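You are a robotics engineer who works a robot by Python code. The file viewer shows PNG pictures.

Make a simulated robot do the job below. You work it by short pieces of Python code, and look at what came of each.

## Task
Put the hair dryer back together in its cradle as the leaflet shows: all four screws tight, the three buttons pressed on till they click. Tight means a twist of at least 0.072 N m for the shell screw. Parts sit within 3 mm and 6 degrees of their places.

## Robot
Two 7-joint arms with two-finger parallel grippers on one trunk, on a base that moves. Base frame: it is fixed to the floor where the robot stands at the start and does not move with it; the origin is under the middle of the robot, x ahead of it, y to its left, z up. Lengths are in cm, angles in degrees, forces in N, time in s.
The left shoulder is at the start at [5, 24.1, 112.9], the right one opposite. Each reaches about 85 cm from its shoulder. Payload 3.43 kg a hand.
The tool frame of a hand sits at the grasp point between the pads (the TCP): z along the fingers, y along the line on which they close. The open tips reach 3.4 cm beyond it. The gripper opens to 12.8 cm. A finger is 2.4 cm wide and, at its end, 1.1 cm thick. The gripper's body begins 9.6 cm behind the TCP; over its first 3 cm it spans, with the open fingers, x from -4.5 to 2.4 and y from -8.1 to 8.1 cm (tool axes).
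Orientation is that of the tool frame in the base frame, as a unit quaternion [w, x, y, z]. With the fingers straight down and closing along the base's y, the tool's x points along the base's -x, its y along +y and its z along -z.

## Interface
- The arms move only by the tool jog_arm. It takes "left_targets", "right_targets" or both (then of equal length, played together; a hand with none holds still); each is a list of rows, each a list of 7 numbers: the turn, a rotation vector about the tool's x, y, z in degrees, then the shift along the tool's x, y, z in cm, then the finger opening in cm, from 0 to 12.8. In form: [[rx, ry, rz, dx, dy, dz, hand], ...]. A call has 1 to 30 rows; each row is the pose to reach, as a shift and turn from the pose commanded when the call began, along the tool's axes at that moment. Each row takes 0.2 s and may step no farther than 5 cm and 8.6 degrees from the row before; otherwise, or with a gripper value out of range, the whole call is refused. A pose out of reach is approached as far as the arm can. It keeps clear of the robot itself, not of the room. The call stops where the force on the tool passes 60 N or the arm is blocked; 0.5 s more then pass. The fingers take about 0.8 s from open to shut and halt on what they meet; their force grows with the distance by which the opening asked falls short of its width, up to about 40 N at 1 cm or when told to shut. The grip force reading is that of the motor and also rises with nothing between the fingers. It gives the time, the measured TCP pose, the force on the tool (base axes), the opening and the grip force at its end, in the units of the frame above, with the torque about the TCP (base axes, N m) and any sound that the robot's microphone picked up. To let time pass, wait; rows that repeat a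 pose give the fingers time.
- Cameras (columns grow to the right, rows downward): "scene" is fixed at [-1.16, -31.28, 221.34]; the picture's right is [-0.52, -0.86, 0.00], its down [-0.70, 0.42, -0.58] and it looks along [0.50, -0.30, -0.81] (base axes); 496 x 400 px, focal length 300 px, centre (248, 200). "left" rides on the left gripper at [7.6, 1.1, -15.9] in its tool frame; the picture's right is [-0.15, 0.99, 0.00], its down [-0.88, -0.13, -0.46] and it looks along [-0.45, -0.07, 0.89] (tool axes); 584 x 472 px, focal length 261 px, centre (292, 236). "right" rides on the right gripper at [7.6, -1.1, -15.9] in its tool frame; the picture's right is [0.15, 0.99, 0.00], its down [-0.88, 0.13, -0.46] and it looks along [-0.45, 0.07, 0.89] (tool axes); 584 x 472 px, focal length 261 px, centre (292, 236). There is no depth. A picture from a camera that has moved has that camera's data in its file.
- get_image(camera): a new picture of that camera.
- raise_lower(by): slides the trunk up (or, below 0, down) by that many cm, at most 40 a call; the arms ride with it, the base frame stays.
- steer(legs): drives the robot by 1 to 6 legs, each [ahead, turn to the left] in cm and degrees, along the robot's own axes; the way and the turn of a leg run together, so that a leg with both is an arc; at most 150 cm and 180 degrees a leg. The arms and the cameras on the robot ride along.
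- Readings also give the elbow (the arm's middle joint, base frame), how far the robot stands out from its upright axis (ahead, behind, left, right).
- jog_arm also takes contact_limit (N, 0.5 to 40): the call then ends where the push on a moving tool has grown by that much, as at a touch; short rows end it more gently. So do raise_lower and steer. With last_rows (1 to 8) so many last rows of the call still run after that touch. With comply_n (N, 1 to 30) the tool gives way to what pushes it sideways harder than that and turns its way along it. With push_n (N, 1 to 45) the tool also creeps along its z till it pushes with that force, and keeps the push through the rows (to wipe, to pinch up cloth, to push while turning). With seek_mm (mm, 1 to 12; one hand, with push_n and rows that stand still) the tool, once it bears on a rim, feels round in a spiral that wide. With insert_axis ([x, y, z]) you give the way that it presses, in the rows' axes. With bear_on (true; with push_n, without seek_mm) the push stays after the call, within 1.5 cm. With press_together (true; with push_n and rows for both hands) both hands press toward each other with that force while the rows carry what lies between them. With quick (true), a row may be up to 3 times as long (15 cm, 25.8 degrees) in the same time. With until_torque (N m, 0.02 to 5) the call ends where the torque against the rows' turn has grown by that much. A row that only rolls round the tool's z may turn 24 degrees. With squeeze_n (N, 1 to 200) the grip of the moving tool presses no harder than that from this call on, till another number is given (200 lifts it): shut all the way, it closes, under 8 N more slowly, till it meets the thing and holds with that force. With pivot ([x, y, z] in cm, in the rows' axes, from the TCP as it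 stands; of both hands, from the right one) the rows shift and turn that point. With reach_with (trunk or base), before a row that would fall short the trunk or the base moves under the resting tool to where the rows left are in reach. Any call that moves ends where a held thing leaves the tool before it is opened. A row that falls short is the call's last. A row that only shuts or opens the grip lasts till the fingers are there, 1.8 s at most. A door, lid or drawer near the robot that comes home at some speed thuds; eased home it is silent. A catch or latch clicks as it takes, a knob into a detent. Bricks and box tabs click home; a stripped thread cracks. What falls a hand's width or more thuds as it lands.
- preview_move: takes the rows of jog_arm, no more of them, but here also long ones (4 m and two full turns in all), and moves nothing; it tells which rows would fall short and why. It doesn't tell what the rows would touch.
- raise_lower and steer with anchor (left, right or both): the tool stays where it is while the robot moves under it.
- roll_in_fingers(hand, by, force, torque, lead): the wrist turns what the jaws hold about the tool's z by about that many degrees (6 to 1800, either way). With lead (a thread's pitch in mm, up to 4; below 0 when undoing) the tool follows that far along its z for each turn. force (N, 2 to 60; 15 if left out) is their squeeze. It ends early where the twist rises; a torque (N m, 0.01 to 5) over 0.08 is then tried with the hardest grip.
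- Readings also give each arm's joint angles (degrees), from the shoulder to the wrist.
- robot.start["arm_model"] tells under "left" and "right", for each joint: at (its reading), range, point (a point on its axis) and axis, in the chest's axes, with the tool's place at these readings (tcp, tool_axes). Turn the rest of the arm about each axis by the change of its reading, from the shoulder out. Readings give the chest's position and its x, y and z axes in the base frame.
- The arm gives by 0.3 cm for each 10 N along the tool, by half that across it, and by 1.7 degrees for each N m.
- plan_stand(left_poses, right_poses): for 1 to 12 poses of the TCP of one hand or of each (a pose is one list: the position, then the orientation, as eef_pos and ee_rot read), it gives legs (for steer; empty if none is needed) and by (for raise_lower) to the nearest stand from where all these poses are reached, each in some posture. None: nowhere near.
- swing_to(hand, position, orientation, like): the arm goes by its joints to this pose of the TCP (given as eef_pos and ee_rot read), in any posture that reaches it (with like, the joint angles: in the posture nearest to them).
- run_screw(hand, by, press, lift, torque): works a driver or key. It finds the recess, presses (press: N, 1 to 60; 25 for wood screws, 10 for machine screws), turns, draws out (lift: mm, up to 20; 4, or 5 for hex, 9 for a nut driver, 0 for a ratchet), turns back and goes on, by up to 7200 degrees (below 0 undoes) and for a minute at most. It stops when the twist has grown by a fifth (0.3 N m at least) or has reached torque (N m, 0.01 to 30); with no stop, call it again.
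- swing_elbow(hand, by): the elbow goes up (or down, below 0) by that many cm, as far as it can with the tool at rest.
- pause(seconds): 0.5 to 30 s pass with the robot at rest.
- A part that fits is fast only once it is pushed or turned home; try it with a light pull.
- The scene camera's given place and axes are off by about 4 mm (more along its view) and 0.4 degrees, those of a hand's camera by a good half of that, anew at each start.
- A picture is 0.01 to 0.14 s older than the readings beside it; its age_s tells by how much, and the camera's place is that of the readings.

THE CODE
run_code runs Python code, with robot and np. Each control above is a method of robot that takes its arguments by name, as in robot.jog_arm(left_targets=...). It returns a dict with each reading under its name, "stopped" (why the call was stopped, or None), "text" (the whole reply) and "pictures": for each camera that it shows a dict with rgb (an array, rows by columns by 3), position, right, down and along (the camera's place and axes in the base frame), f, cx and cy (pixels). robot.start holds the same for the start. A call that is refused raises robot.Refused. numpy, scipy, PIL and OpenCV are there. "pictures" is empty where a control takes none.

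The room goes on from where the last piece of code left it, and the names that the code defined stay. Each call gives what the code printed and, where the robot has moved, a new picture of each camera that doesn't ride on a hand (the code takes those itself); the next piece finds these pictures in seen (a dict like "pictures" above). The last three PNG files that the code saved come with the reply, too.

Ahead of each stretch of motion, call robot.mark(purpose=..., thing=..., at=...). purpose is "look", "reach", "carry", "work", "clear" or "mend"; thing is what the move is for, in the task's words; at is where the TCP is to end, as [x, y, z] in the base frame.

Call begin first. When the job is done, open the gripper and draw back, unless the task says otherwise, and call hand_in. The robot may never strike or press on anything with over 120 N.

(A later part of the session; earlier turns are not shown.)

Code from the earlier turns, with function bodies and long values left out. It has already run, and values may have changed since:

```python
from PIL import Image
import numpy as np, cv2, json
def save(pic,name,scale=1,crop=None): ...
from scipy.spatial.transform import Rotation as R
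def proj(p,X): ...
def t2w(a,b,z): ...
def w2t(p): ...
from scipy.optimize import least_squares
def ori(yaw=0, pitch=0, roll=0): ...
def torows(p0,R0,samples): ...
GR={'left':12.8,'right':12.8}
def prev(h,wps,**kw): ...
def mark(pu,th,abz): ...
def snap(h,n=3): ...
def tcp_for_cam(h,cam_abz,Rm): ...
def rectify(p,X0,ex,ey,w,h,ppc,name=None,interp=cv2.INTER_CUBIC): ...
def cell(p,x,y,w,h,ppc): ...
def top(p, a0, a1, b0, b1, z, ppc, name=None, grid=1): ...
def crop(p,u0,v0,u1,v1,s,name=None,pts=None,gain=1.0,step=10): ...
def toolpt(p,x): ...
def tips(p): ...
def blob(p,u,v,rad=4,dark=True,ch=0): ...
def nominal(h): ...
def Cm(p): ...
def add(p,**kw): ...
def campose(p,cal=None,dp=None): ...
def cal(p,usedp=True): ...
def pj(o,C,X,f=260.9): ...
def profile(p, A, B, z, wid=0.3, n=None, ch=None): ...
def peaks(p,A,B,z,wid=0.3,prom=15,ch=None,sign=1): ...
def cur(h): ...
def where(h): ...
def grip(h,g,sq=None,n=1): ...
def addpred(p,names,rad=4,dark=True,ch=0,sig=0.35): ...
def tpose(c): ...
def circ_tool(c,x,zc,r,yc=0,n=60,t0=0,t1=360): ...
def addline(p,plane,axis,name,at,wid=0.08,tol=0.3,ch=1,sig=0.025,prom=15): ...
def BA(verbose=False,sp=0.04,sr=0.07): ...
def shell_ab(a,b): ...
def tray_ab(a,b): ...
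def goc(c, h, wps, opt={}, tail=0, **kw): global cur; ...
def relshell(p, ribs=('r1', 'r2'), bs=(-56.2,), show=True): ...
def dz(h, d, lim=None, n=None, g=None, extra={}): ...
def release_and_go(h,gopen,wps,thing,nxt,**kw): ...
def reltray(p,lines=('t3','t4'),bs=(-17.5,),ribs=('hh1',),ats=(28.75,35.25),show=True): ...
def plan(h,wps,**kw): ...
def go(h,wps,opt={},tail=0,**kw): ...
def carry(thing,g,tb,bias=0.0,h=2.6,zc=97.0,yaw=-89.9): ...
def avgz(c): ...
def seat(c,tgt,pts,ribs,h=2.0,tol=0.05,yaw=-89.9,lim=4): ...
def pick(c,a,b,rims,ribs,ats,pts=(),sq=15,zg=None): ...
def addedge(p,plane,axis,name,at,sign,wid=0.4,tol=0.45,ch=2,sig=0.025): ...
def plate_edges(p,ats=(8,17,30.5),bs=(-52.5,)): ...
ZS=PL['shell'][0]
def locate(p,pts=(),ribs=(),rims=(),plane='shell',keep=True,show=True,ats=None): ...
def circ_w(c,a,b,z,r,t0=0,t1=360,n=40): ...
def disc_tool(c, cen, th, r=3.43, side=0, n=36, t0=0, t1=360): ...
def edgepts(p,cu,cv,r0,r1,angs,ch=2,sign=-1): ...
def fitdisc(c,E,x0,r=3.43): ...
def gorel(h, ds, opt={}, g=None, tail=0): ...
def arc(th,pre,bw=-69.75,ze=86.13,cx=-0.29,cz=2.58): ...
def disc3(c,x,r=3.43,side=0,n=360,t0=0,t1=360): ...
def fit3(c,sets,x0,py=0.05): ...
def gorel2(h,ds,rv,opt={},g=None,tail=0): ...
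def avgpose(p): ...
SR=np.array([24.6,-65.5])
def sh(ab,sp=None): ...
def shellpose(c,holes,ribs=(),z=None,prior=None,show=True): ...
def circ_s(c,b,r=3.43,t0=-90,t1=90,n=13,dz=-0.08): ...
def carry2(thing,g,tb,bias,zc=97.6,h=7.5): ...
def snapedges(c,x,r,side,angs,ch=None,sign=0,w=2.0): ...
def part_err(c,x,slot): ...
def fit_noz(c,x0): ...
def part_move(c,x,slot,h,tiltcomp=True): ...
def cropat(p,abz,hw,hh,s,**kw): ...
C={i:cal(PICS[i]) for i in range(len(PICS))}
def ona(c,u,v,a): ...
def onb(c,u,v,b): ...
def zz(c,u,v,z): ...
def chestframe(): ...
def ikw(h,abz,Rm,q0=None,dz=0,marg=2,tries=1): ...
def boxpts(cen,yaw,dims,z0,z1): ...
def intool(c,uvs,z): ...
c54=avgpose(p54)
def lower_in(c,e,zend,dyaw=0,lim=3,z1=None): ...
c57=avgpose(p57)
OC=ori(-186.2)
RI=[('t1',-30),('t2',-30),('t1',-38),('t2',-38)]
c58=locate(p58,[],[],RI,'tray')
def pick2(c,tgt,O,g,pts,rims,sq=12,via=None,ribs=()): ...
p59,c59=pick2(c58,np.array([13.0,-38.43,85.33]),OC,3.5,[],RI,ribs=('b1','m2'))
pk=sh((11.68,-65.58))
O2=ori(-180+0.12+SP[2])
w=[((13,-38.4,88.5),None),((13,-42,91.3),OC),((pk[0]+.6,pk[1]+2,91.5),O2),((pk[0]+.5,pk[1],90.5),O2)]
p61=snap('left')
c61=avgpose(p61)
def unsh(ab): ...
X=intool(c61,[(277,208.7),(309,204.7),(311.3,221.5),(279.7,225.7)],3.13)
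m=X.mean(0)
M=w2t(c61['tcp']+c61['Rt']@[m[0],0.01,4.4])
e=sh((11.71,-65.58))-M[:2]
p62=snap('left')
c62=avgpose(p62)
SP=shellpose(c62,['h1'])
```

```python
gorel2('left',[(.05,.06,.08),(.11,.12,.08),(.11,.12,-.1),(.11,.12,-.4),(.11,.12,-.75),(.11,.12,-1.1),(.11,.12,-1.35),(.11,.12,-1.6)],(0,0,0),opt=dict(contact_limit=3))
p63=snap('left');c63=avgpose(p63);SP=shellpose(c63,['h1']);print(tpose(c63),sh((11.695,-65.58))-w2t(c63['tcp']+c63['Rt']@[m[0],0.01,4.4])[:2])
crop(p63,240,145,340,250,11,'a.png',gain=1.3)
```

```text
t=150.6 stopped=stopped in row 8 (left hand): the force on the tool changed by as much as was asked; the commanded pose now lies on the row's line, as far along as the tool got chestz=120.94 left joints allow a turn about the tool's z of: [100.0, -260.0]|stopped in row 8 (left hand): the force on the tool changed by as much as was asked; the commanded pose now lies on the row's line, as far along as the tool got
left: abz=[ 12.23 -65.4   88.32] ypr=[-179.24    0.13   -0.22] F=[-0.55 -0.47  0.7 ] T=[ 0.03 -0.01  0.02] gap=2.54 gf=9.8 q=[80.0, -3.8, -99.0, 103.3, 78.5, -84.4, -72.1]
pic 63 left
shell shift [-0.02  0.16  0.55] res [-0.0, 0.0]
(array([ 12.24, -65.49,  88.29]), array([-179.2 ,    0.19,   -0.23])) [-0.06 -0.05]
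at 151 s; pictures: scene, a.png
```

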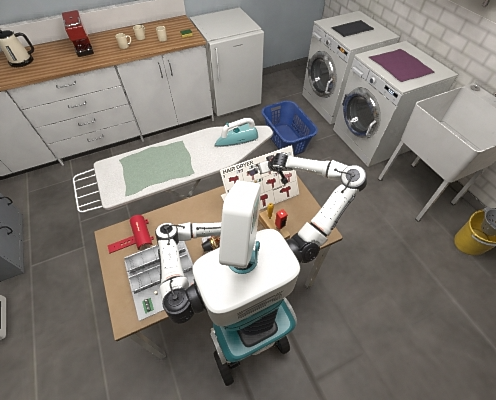

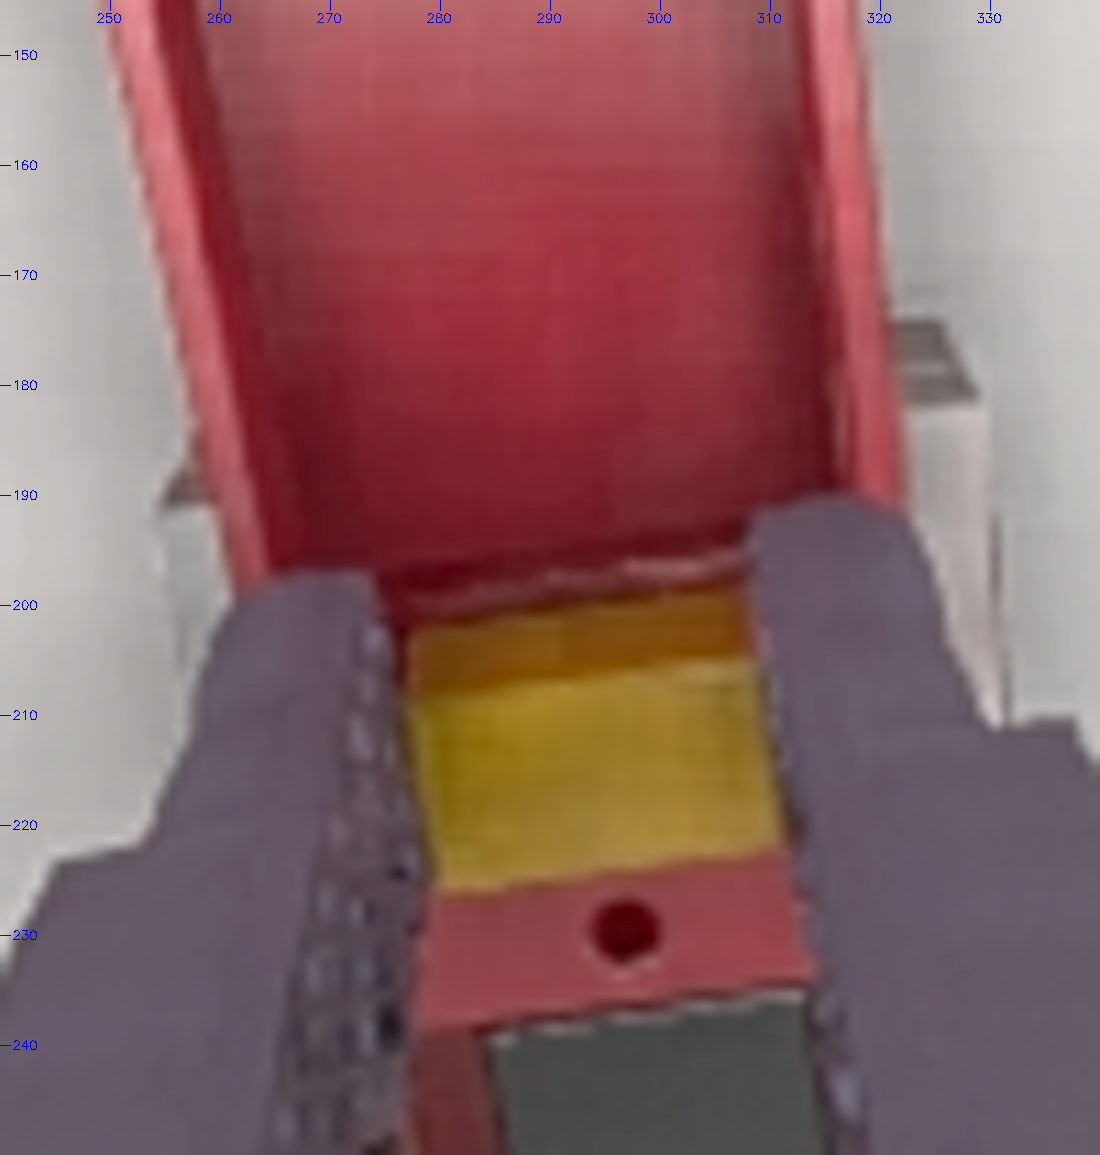

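```python
t=tpose(c63)[0];mark('clear','capacitor',(t[0],t[1],t[2]+4))
grip('left',3.4)
p64=snap('left');c64=avgpose(p64);SP=shellpose(c64,['h1','h2'])
crop(p64,240,145,340,250,11,'a.png',gain=1.4,pts=proj(c64,boxpts(sh((11.695,-65.58)),0.6,(1.42,2.54),82.93,84.58)[:4]))
```

```text
t=151.3 stopped=None chestz=120.95 left joints allow a turn about the tool's z of: [100.0, -260.0]
left: abz=[ 12.24 -65.4   88.33] ypr=[-179.24    0.13   -0.22] F=[-0.27 -0.24  0.5 ] T=[-0.03  0.03 -0.02] gap=3.42 gf=0.0 q=[80.0, -3.7, -99.0, 103.4, 78.5, -84.4, -72.1]
pic 64 left
shell shift [-0.    0.09  0.31] res [0.4, 0.2, -0.4, -0.2]
at 151 s; pictures: scene, a.png
```

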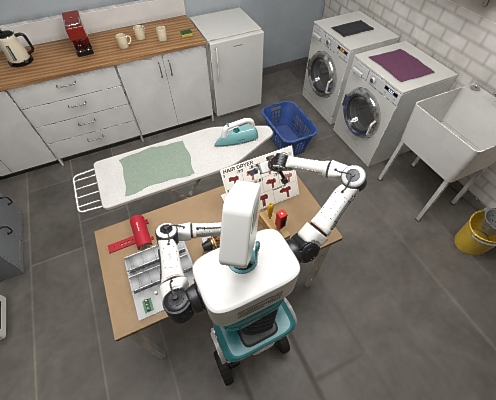

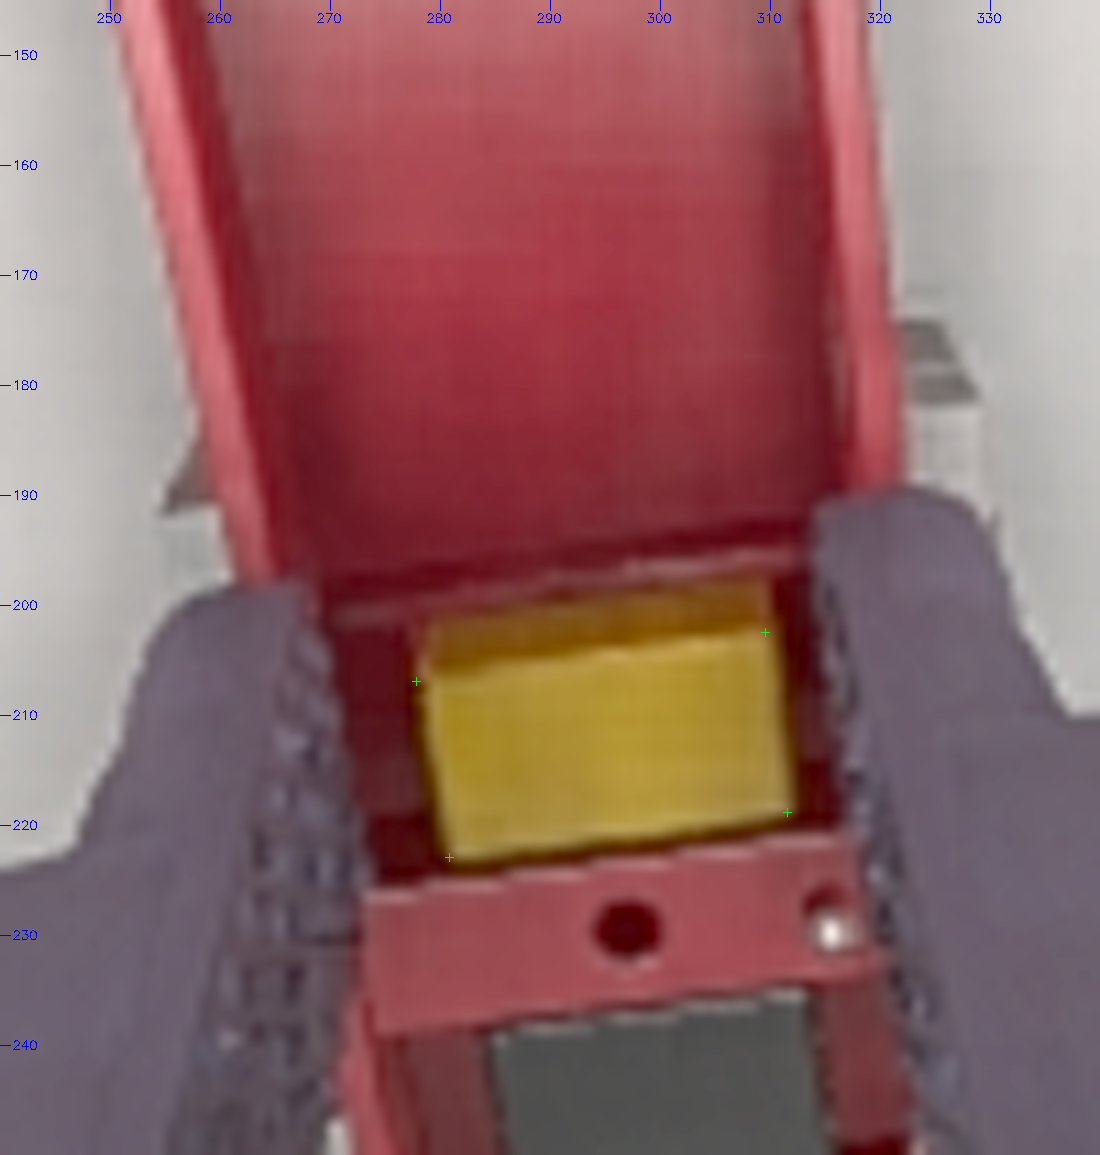

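```python
OB=ori(-179.8);tb_=np.array([9.47,-16.78,85.0])
w=[((t[0],t[1],90.5),None),((13,-60,91.5),OB),((14,-35,91.3),OB),((10.5,-19,90.8),OB,3.0),((9.6,-16.78,88.2),OB)]
mark('reach','switch board',tb_)
prev('left',w+[(tb_,OB)],vmax=3.6,blend=1.5)
go('left',w,vmax=3.6,blend=1.5)
p65=snap('left');save(p65,'l.png',2)
RI=[('t1',-13.5),('t2',-13.5),('t1',-23),('t2',-23)]
c65=locate(p65,['pin1','pin2','pin3'],['g1','g2','m1'],RI,'tray',ats=(17.8,))
cropat(p65,(9.47,-16.78,81.5),55,50,9,name='a.png',gain=1.3,pts=proj(c65,np.vstack([boxpts((9.475,-16.785),0.2,(6.09,3.93),80.65,80.79)[:4],boxpts((9.47,-16.775),0.2,(5.38,1.53),80.65,82.08)[:4]])))
```

```text
18 every row is in reach
t=155.5 stopped=None chestz=120.58 left joints allow a turn about the tool's z of: [20.0, -320.0]
left: abz=[  9.5  -16.77  88.04] ypr=[179.96  -0.34  -0.14] F=[-1.01 -0.83  0.3 ] T=[0.03 0.   0.01] gap=3.44 gf=0.1 q=[80.5, 100.2, -102.3, 133.5, 75.5, -73.0, -145.9]
pic 65 left
miss 65 t2 -13.5
miss 65 t2 -23
pic 65 tcp [  9.58 -16.74  88.11] [-179.95   -0.37   -0.18] dp [ 0.11  0.04  0.02 -0.03  0.02 -0.07] res [-0.4, -0.3, 0.1, 1.5, 0.0, 0.4, -0.4, -0.1, 0.4, -0.7, -0.9]
at 155 s; pictures: scene, l.png, a.png
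```

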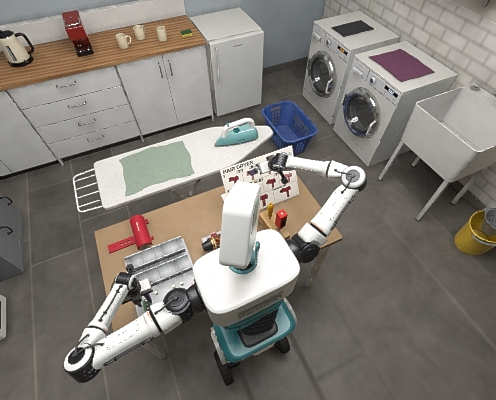

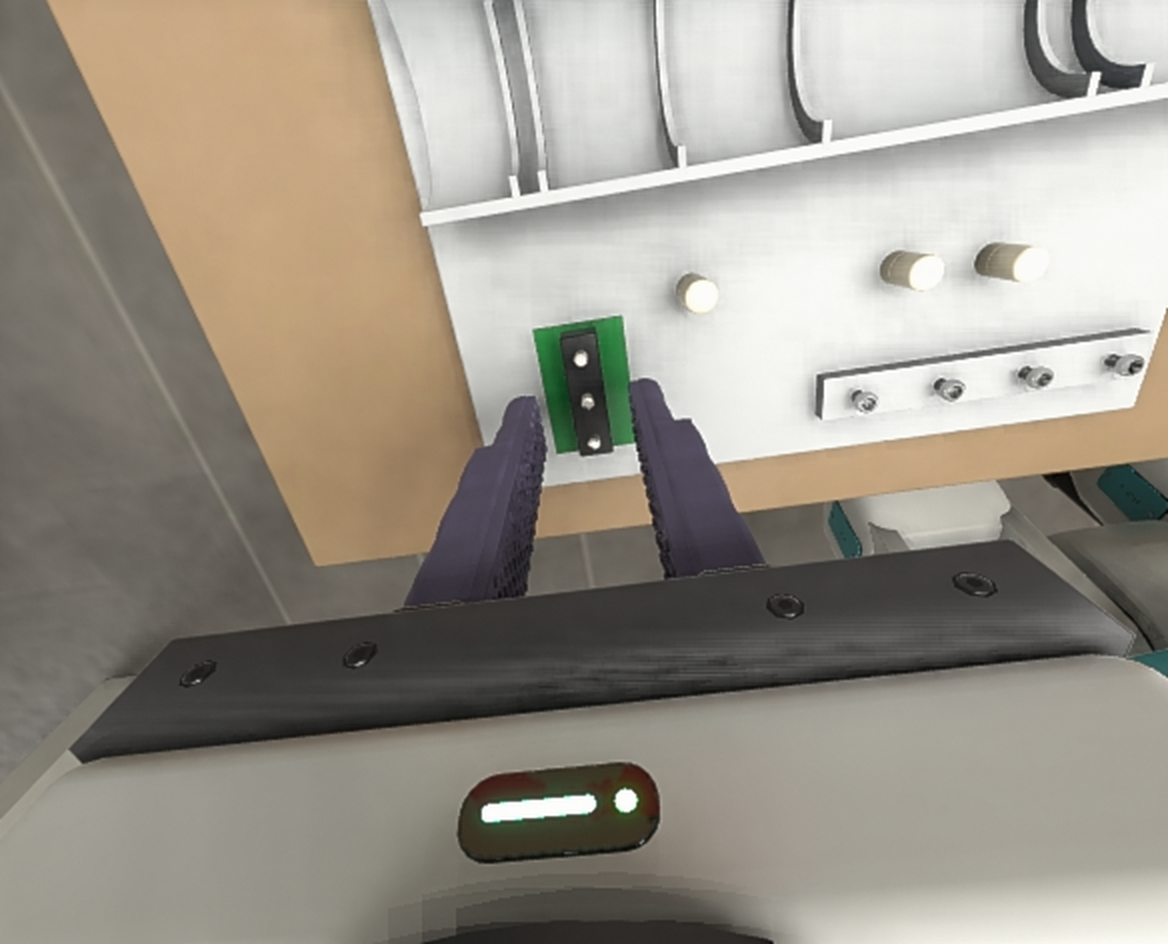

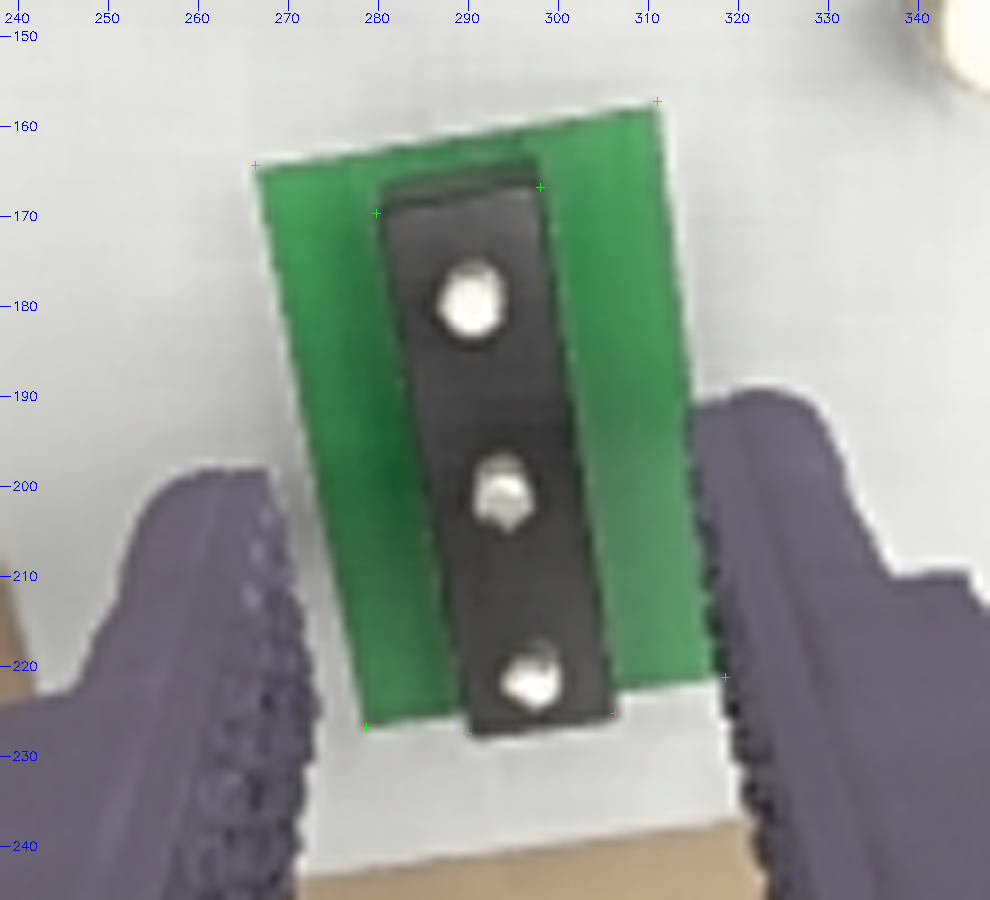

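```python
RI=[('t1',-13.5),('t1',-23),('t1',-29)]
GR['left']=3.0
p66,c66=pick2(c65,tb_,OB,2.6,['pin3'],RI,ribs=('g1','g2','m1'))
crop(p66,250,160,340,260,10,'a.png',gain=1.3)
```

```text
t=157.3 stopped=None chestz=120.58 left joints allow a turn about the tool's z of: [20.0, -310.0]
left: abz=[  9.59 -16.84  84.99] ypr=[179.96  -0.13   0.22] F=[ 0.29  0.14 -0.3 ] T=[-0.02  0.03  0.03] gap=2.6 gf=0.0 q=[77.1, 97.3, -105.5, 130.8, 72.1, -67.6, -144.6]
pic 66 left
miss 66 g1 24.2
miss 66 g2 24.2
miss 66 m1 24.2
pic 66 tcp [  9.62 -16.84  85.09] [-179.93   -0.13    0.22] dp [-0.01  0.07 -0.01  0.    0.01 -0.02] res [0.1, 2.0, -0.1, -0.3, 0.1, -0.1, -0.4, -0.6]
t=158.5 stopped=None chestz=120.58 left joints allow a turn about the tool's z of: [20.0, -310.0]
left: abz=[  9.57 -16.83  84.96] ypr=[-179.93   -0.13    0.22] F=[-0.47 -0.26  0.1 ] T=[-0.02  0.01  0.01] gap=1.51 gf=11.1 q=[77.0, 97.3, -105.5, 130.8, 72.0, -67.5, -144.5]
pic 67 left
miss 67 g1 24.2
miss 67 g2 24.2
miss 67 m1 24.2
dropped ['pin3'] []
pic 67 tcp [  9.61 -16.83  85.03] [-179.9    -0.13    0.22] dp [ 0.    0.08 -0.04 -0.   -0.   -0.  ] res [-0.5, -0.1, 0.3, -0.1, -0.2, 0.1]
at 159 s; pictures: scene, a.png
```

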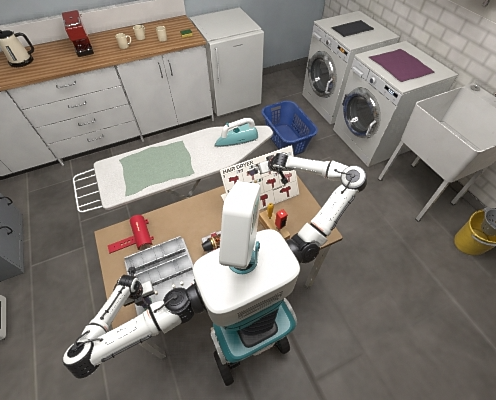

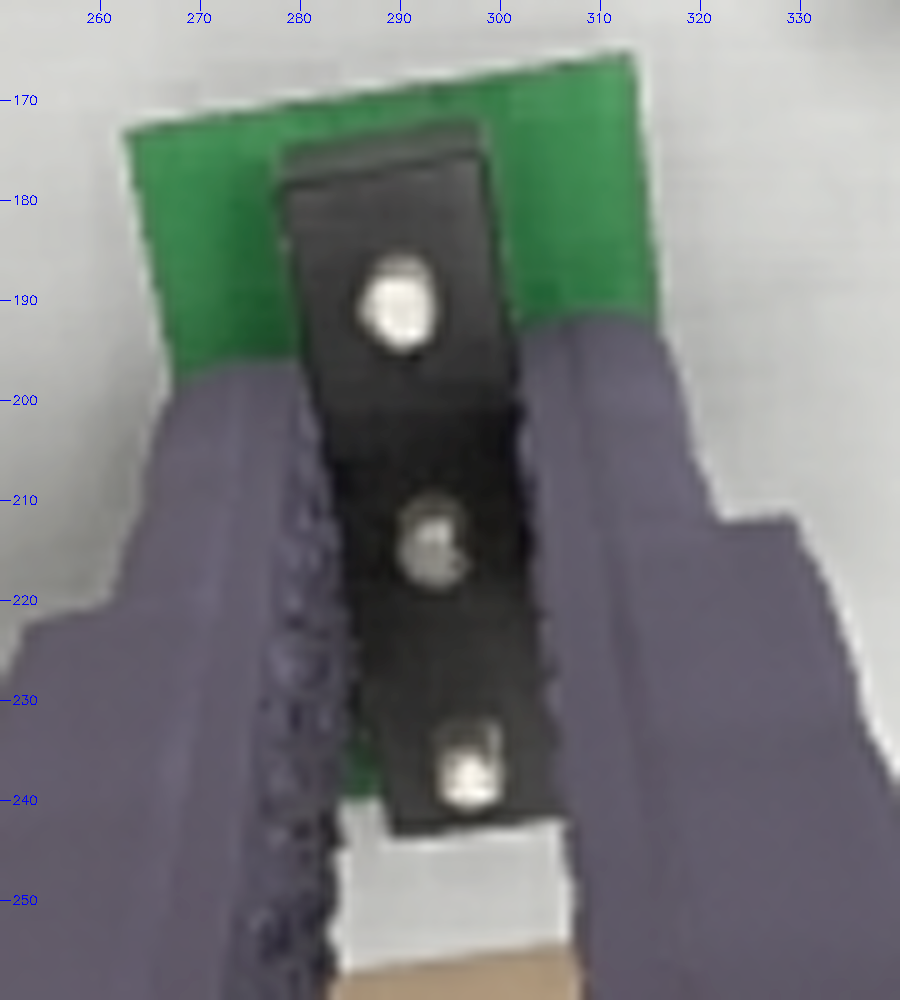

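```python
zb=85.0-80.79
print(intool(c66,[(262.3,173.2),(313.2,165.3),(285.5,240)],zb))
SP=np.array([-0.03,0.12,0.45])
pk=sh((15.835,-65.58));O2=ori(-180+0.12+SP[2])
w=[((9.7,-16.8,88.5),None),((11,-20,91),OB),((14.5,-35,91.3),OB),((pk[0]+.15,pk[1]+2,91.3),O2),((pk[0]+.15,pk[1],90.0),O2)]
mark('carry','switch board',(pk[0]+.15,pk[1],87.3))
go('left',w,vmax=3.3,blend=1.5)
p68=snap('left');c68=avgpose(p68);print(tpose(c68));SP=shellpose(c68,['h1'])
crop(p68,245,110,345,260,8,'a.png',gain=1.3);save(p68,'l.png',2)
```

```text
[[ 2.89 -1.94  4.21]
 [ 2.9   1.99  4.21]
 [-3.12 -1.12  4.21]]
t=162.6 stopped=None chestz=120.98 left joints allow a turn about the tool's z of: [90.0, -260.0]
left: abz=[ 15.9  -65.29  89.97] ypr=[-179.7   -0.     0. ] F=[-0.48 -0.16 -0.6 ] T=[ 0.03 -0.02 -0.01] gap=1.52 gf=10.6 q=[81.7, -2.2, -96.5, 99.0, 80.9, -85.3, -78.7]
pic 68 left
(array([ 15.89, -65.29,  89.97]), array([-179.61,   -0.  ,   -0.08]))
shell shift [0.01 0.1  0.46] res [-0.0, 0.0]
at 163 s; pictures: scene, a.png, l.png
```

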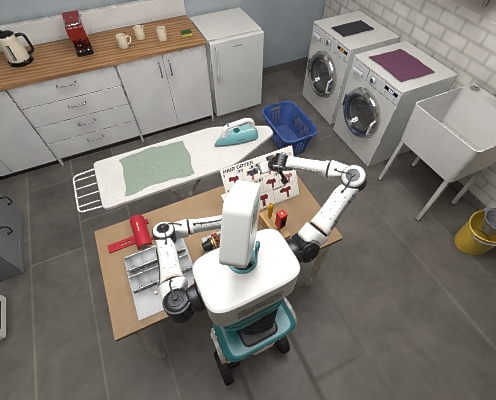

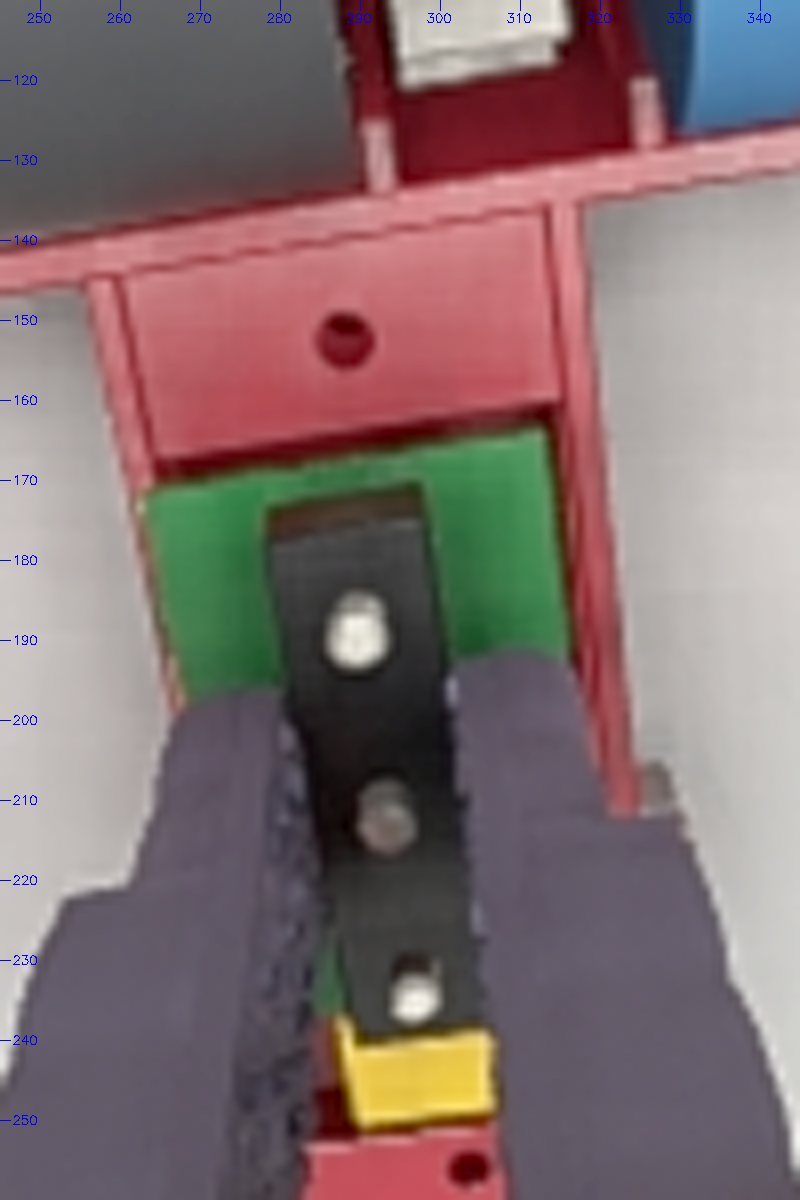

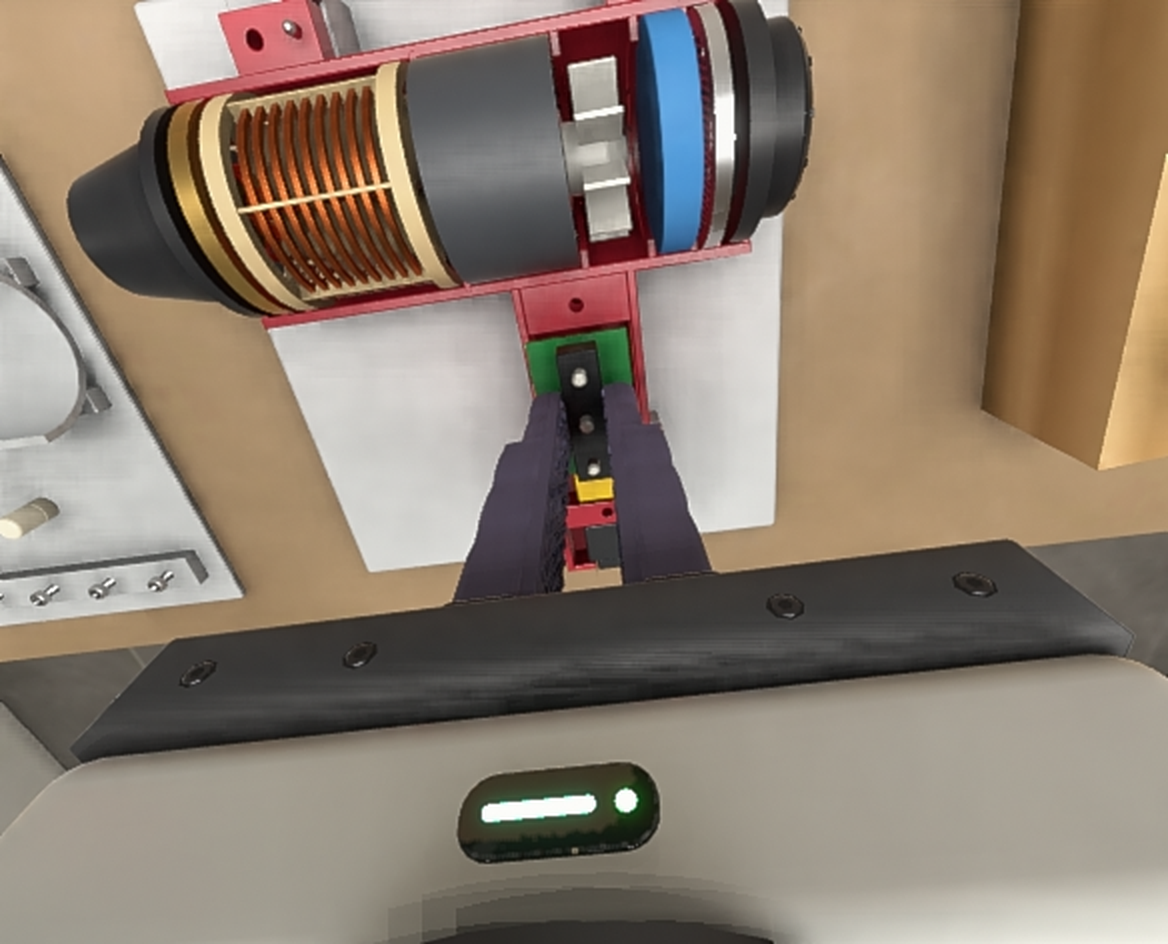

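```python
Image.fromarray(np.hstack([crop(p66,255,155,325,250,10,gain=1.5),crop(p68,255,155,325,250,10,gain=1.5)])).save('a.png')
Mdl=np.vstack([intool(c66,[(262.3,173.2),(313.2,165.3),(285.5,240)],4.21),intool(c66,[(278.3,179),(298.3,175.7),(289,244)],2.92),intool(c66,[(290,191),(293.2,214.7),(296.8,238.2)],2.25)]);print(Mdl)
def fitrigid(c,Mdl,uv,cen,sg=None):
    uv=np.array(uv,float);ok=~np.isnan(uv[:,0])
    def f(x):
        X=cen+x[:3]+R.from_rotvec(np.radians(x[3:])).apply(Mdl-cen);return np.r_[((proj(c,c['tcp']+X@c['Rt'].T)-uv)[ok]/0.3).ravel(),x[1]/.03,x[3]/.3,x[5]/.5]
    s=least_squares(f,np.zeros(6));return s.x,np.sqrt(np.diag(np.linalg.inv(s.jac.T@s.jac))),np.std(s.fun)
print(fitrigid(c68,Mdl,[(263.2,171.3),(313.3,163.3),(285.3,237.3),(278.6,177.5),(298.3,174.7),(289.5,241),(289.7,189.8),(293.3,212.5),(296.8,235.2)],np.array([-0.11,0,4.3])))
```

```text
[[ 2.89 -1.94  4.21]
 [ 2.9   1.99  4.21]
 [-3.12 -1.12  4.21]
 [ 2.59 -0.69  2.92]
 [ 2.61  0.78  2.92]
 [-2.85 -0.76  2.92]
 [ 1.78  0.05  2.25]
 [-0.06  0.01  2.25]
 [-2.06 -0.01  2.25]]
(array([ 0.05,  0.01,  0.4 , -0.13,  1.46,  0.06]), array([0.03, 0.01, 0.07, 0.25, 0.44, 0.17]), np.float64(0.8968857653533598))
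at 163 s; pictures: a.png
```

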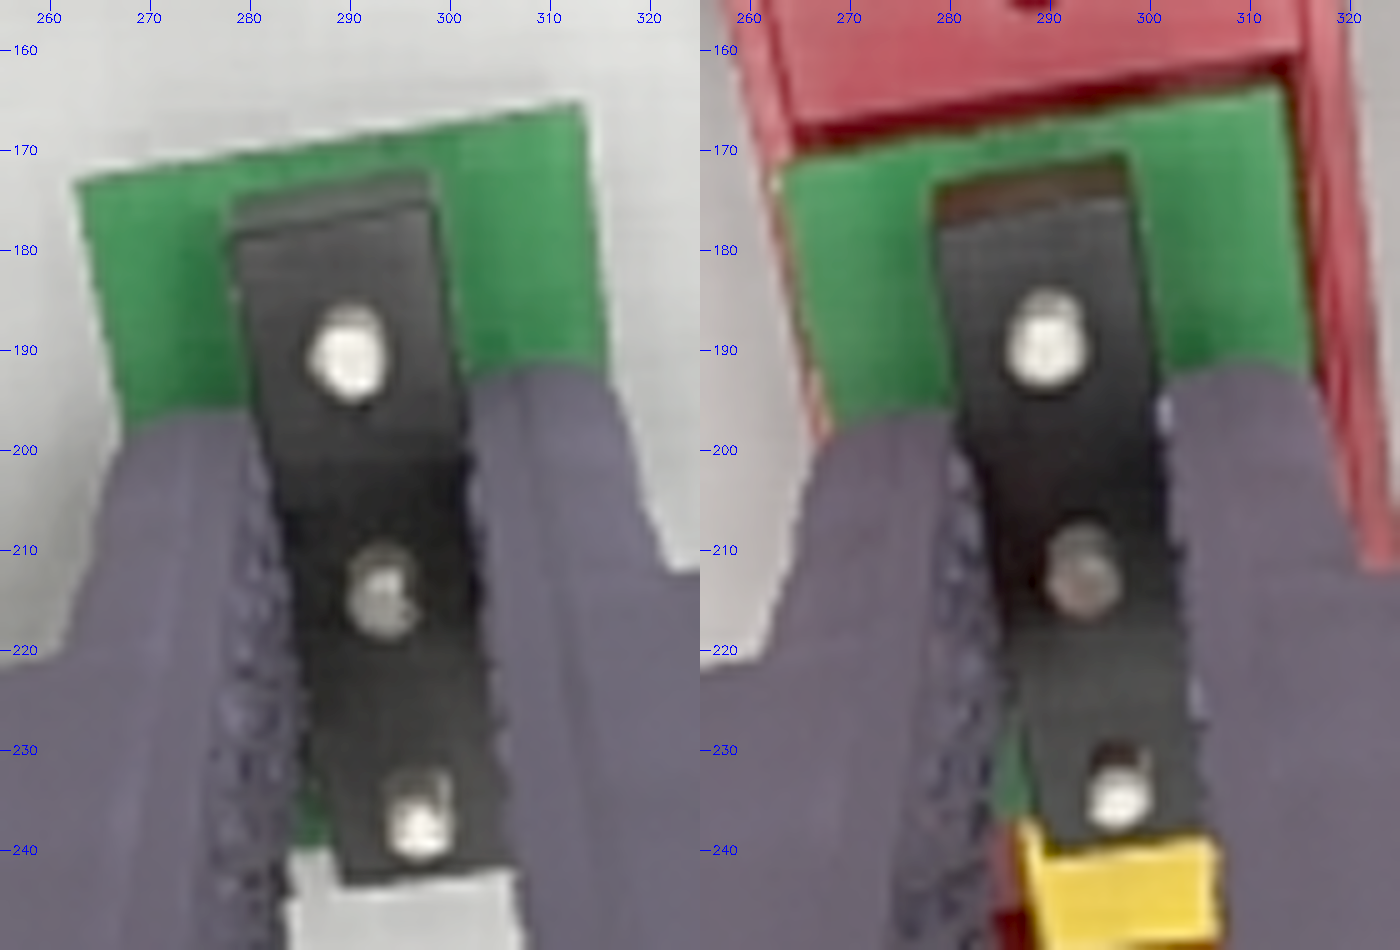

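```python
SP=shellpose(c68,['h1','h2','h4'],[('r4',21.35),('r5',21.35)])
print([zz(c68,u,v,ZS) for u,v in ((264.6,167.6),(314.8,160.2))],sh((18.96,-63.56)),sh((18.96,-67.6)))
def board_w(c,dz=0.4,dx=0.05,pit=1.46):
    cen=np.array([-0.11,0.025,4.3]);X=np.array([[2.9,-1.94,4.36],[2.9,1.99,4.36],[-3.12,-1.94,4.36],[-3.12,1.99,4.36]])
    X=cen+[dx,0.01,dz]+R.from_rotvec([0,np.radians(pit),0]).apply(X-cen);return np.array([w2t(c['tcp']+c['Rt']@x) for x in X])
Bw=board_w(c68);print(Bw);pk=sh((15.835,-65.58));e=pk-Bw.mean(0)[:2];print(e)
gorel2('left',[(e[0]*.5,e[1]*.5,-.03),(e[0],e[1]*.9,-.1)],(0,0,0),tail=1)
p69=snap('left');c69=avgpose(p69);print(tpose(c69));SP=shellpose(c69,['h1','h2','h4'],[('r4',21.35),('r5',21.35)])
Bw=board_w(c69);print(Bw,sh((15.835,-65.58))-Bw.mean(0)[:2])
Image.fromarray(np.hstack([crop(p68,255,155,325,250,10,gain=1.5),crop(p69,255,155,325,250,10,gain=1.5)])).save('a.png')
```

```text
shell shift [0.04 0.08 0.47] res [1.0, -0.4, 0.3, 4.2, -1.8, 0.6, -1.0, -0.9]
[array([ 18.96, -63.45,  84.81]), array([ 18.96, -67.46,  84.81])] [ 18.99 -63.52] [ 19.02 -67.56]
[[ 18.82 -63.34  85.29]
 [ 18.85 -67.27  85.28]
 [ 12.81 -63.38  85.13]
 [ 12.83 -67.31  85.13]]
[ 0.05 -0.24]
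t=163.3 stopped=None chestz=120.98 left joints allow a turn about the tool's z of: [90.0, -260.0]
left: abz=[ 15.82 -65.57  89.85] ypr=[-179.7    -0.01    0.11] F=[-0.09 -0.11  0.1 ] T=[0.02 0.02 0.01] gap=1.52 gf=10.4 q=[81.7, -2.5, -96.5, 98.7, 80.8, -85.3, -78.7]
pic 69 left
(array([ 15.86, -65.57,  89.85]), array([-179.62,    0.01,    0.06]))
shell shift [0.04 0.04 0.14] res [0.3, -0.0, -1.4, 0.0, 0.8, 1.6, -0.3, -0.9]
[[ 18.8  -63.63  85.17]
 [ 18.82 -67.56  85.17]
 [ 12.78 -63.67  85.01]
 [ 12.81 -67.6   85.02]] [0.07 0.05]
at 163 s; pictures: scene, a.png
```

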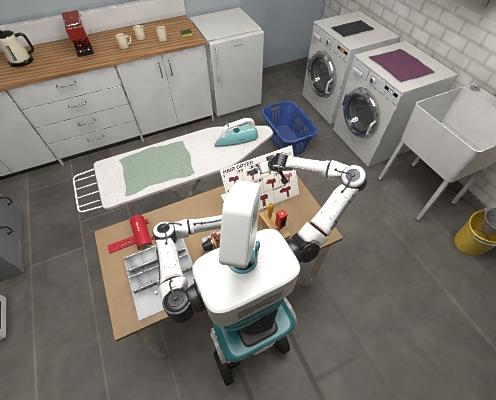

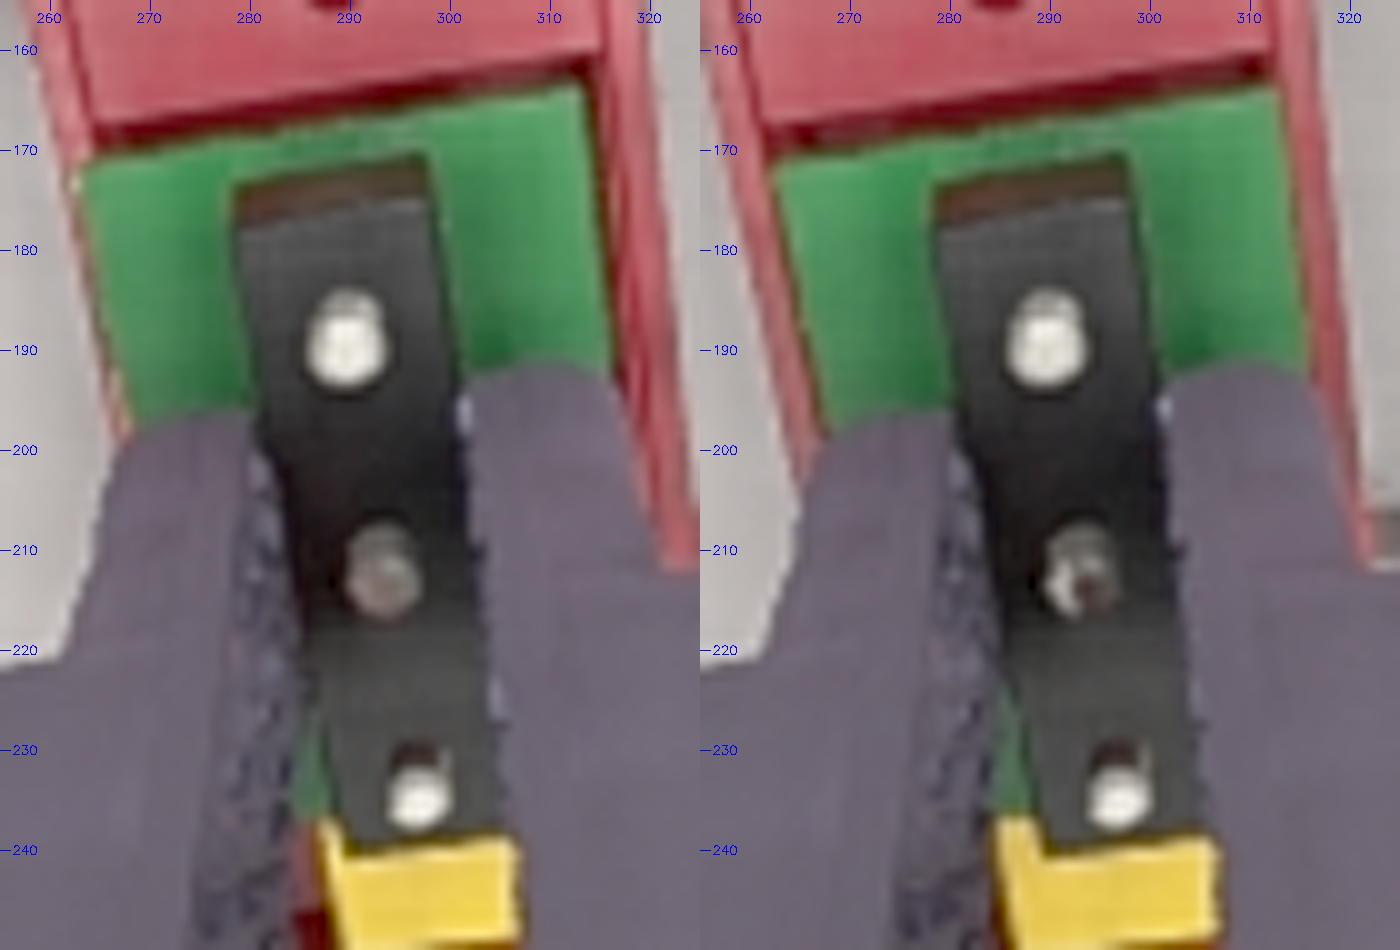

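```python
gorel2('left',[(.04,.06,0)]+[(.04,.06,-z) for z in (.1,.3,.6,.95,1.3,1.65,2.0,2.3,2.6)],(0,0,0),opt=dict(contact_limit=2.5))
p70=snap('left');c70=avgpose(p70);print(tpose(c70));SP=shellpose(c70,['h1'],[('r4',21.35),('r5',21.35)])
Bw=board_w(c70);print(Bw,sh((15.835,-65.58))-Bw.mean(0)[:2])
Image.fromarray(np.hstack([crop(p69,255,155,325,250,10,gain=1.5),crop(p70,255,155,325,250,10,gain=1.5)])).save('a.png')
```

```text
t=164.7 stopped=stopped in row 4 (left hand): the held thing left the tool; the commanded pose is now the measured one chestz=120.98 left joints allow a turn about the tool's z of: [90.0, -260.0]|stopped in row 4 (left hand): the held thing left the tool; the commanded pose is now the measured one
left: abz=[ 15.94 -65.48  89.73] ypr=[-179.7    -0.01    0.11] F=[ 0.1  -0.79  1.  ] T=[ 0.04 -0.01  0.  ] gap=0.25 gf=0.1 q=[81.5, -2.5, -96.7, 98.4, 80.6, -85.1, -79.1]
pic 70 left
(array([ 15.99, -65.48,  89.78]), array([-179.54,    0.01,    0.03]))
shell shift [-0.03  0.1   0.11] res [0.0, -0.1, 0.0, 0.0]
[[ 18.92 -63.53  85.1 ]
 [ 18.96 -67.46  85.1 ]
 [ 12.91 -63.58  84.95]
 [ 12.94 -67.51  84.95]] [-0.12  0.02]
at 165 s; pictures: scene, a.png
```

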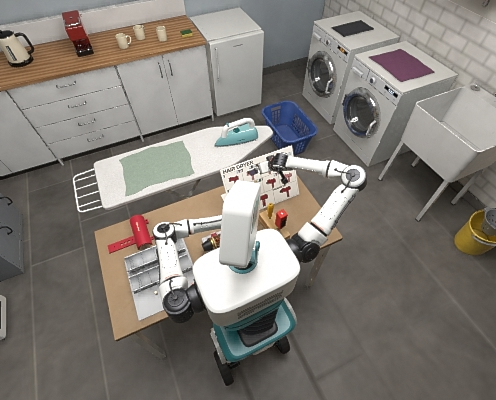

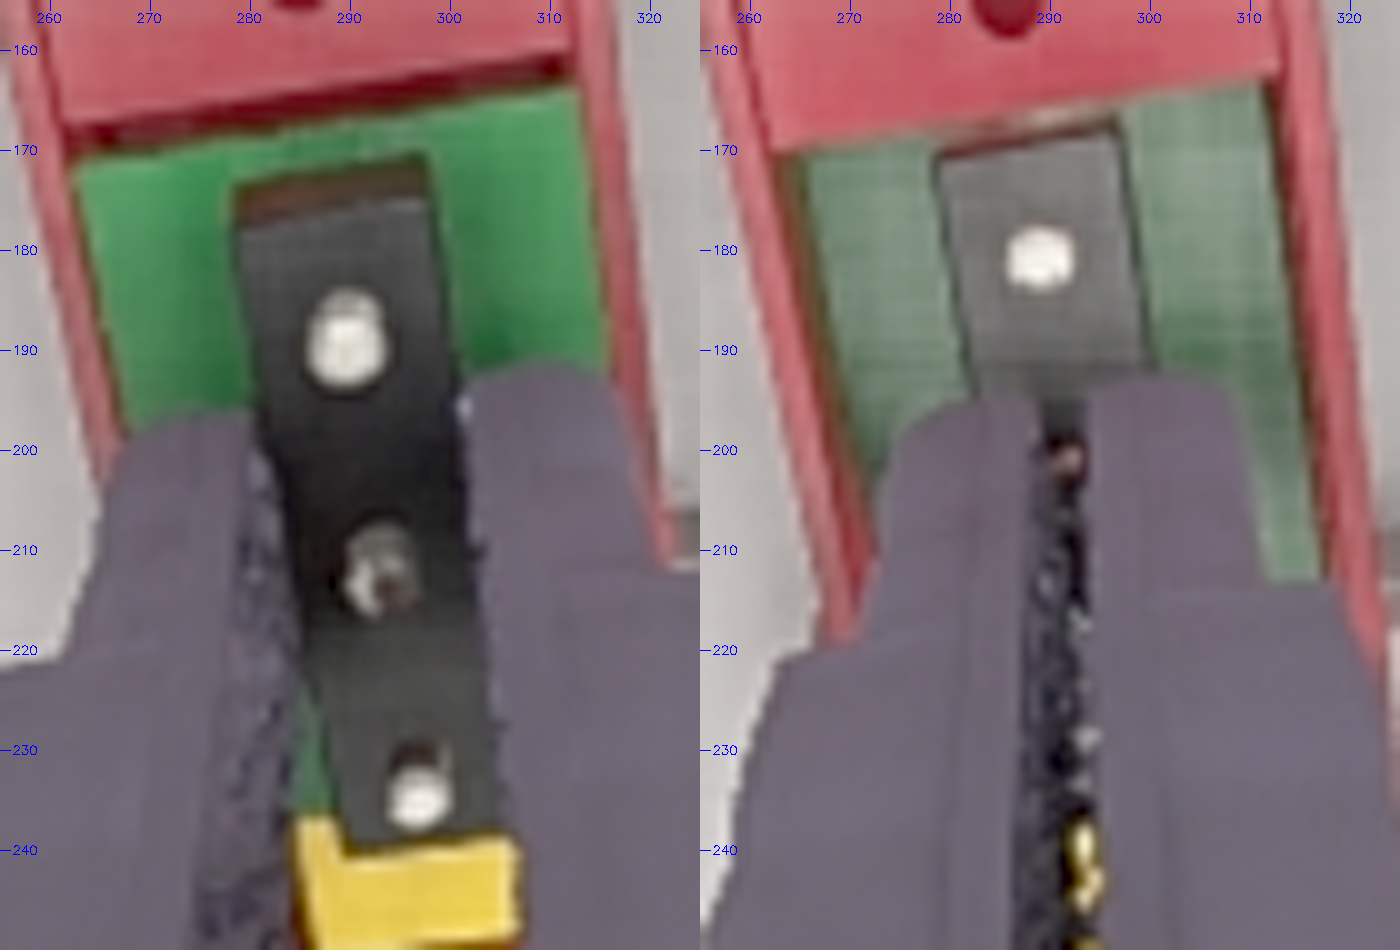

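```python
mark('clear','switch board',(16,-65.5,91.5))
gorel2('left',[(0,0,.3),(0,0,.8),(0,0,1.3),(0,0,1.7)],(0,0,0),g=10.0,opt=dict(squeeze_n=200),tail=1)
p71=snap('left');c71=avgpose(p71);print(tpose(c71));SP=shellpose(c71,['h1','h2','h4'],[('r4',21.35),('r5',21.35)])
pk=sh((15.84,-65.58))
pp=np.vstack([boxpts(pk,0.3,(5.42,1.52),82.93,84.39)[:4],[t2w(*sh((15.84+d,-65.58)),85.05) for d in (1.9,0,-1.9)]])
crop(p71,250,135,340,275,9,'a.png',gain=1.4,pts=proj(c71,pp));save(p71,'l.png',2)
```

```text
t=166.2 stopped=None chestz=120.98 left joints allow a turn about the tool's z of: [90.0, -260.0]
left: abz=[ 16.08 -65.54  91.34] ypr=[-179.7    -0.01    0.11] F=[ 0.1   0.01 -0.2 ] T=[0.02 0.   0.01] gap=9.99 gf=0.1 q=[83.0, -2.3, -94.8, 99.2, 82.3, -86.7, -78.8]
pic 71 left
(array([ 15.99, -65.53,  91.43]), array([-179.54,   -0.  ,    0.12]))
shell shift [-0.07  0.04 -0.1 ] res [-2.1, 0.4, 15.0, 0.1, -0.3, 0.1, -0.2, -0.5]
at 166 s; pictures: scene, a.png, l.png
```

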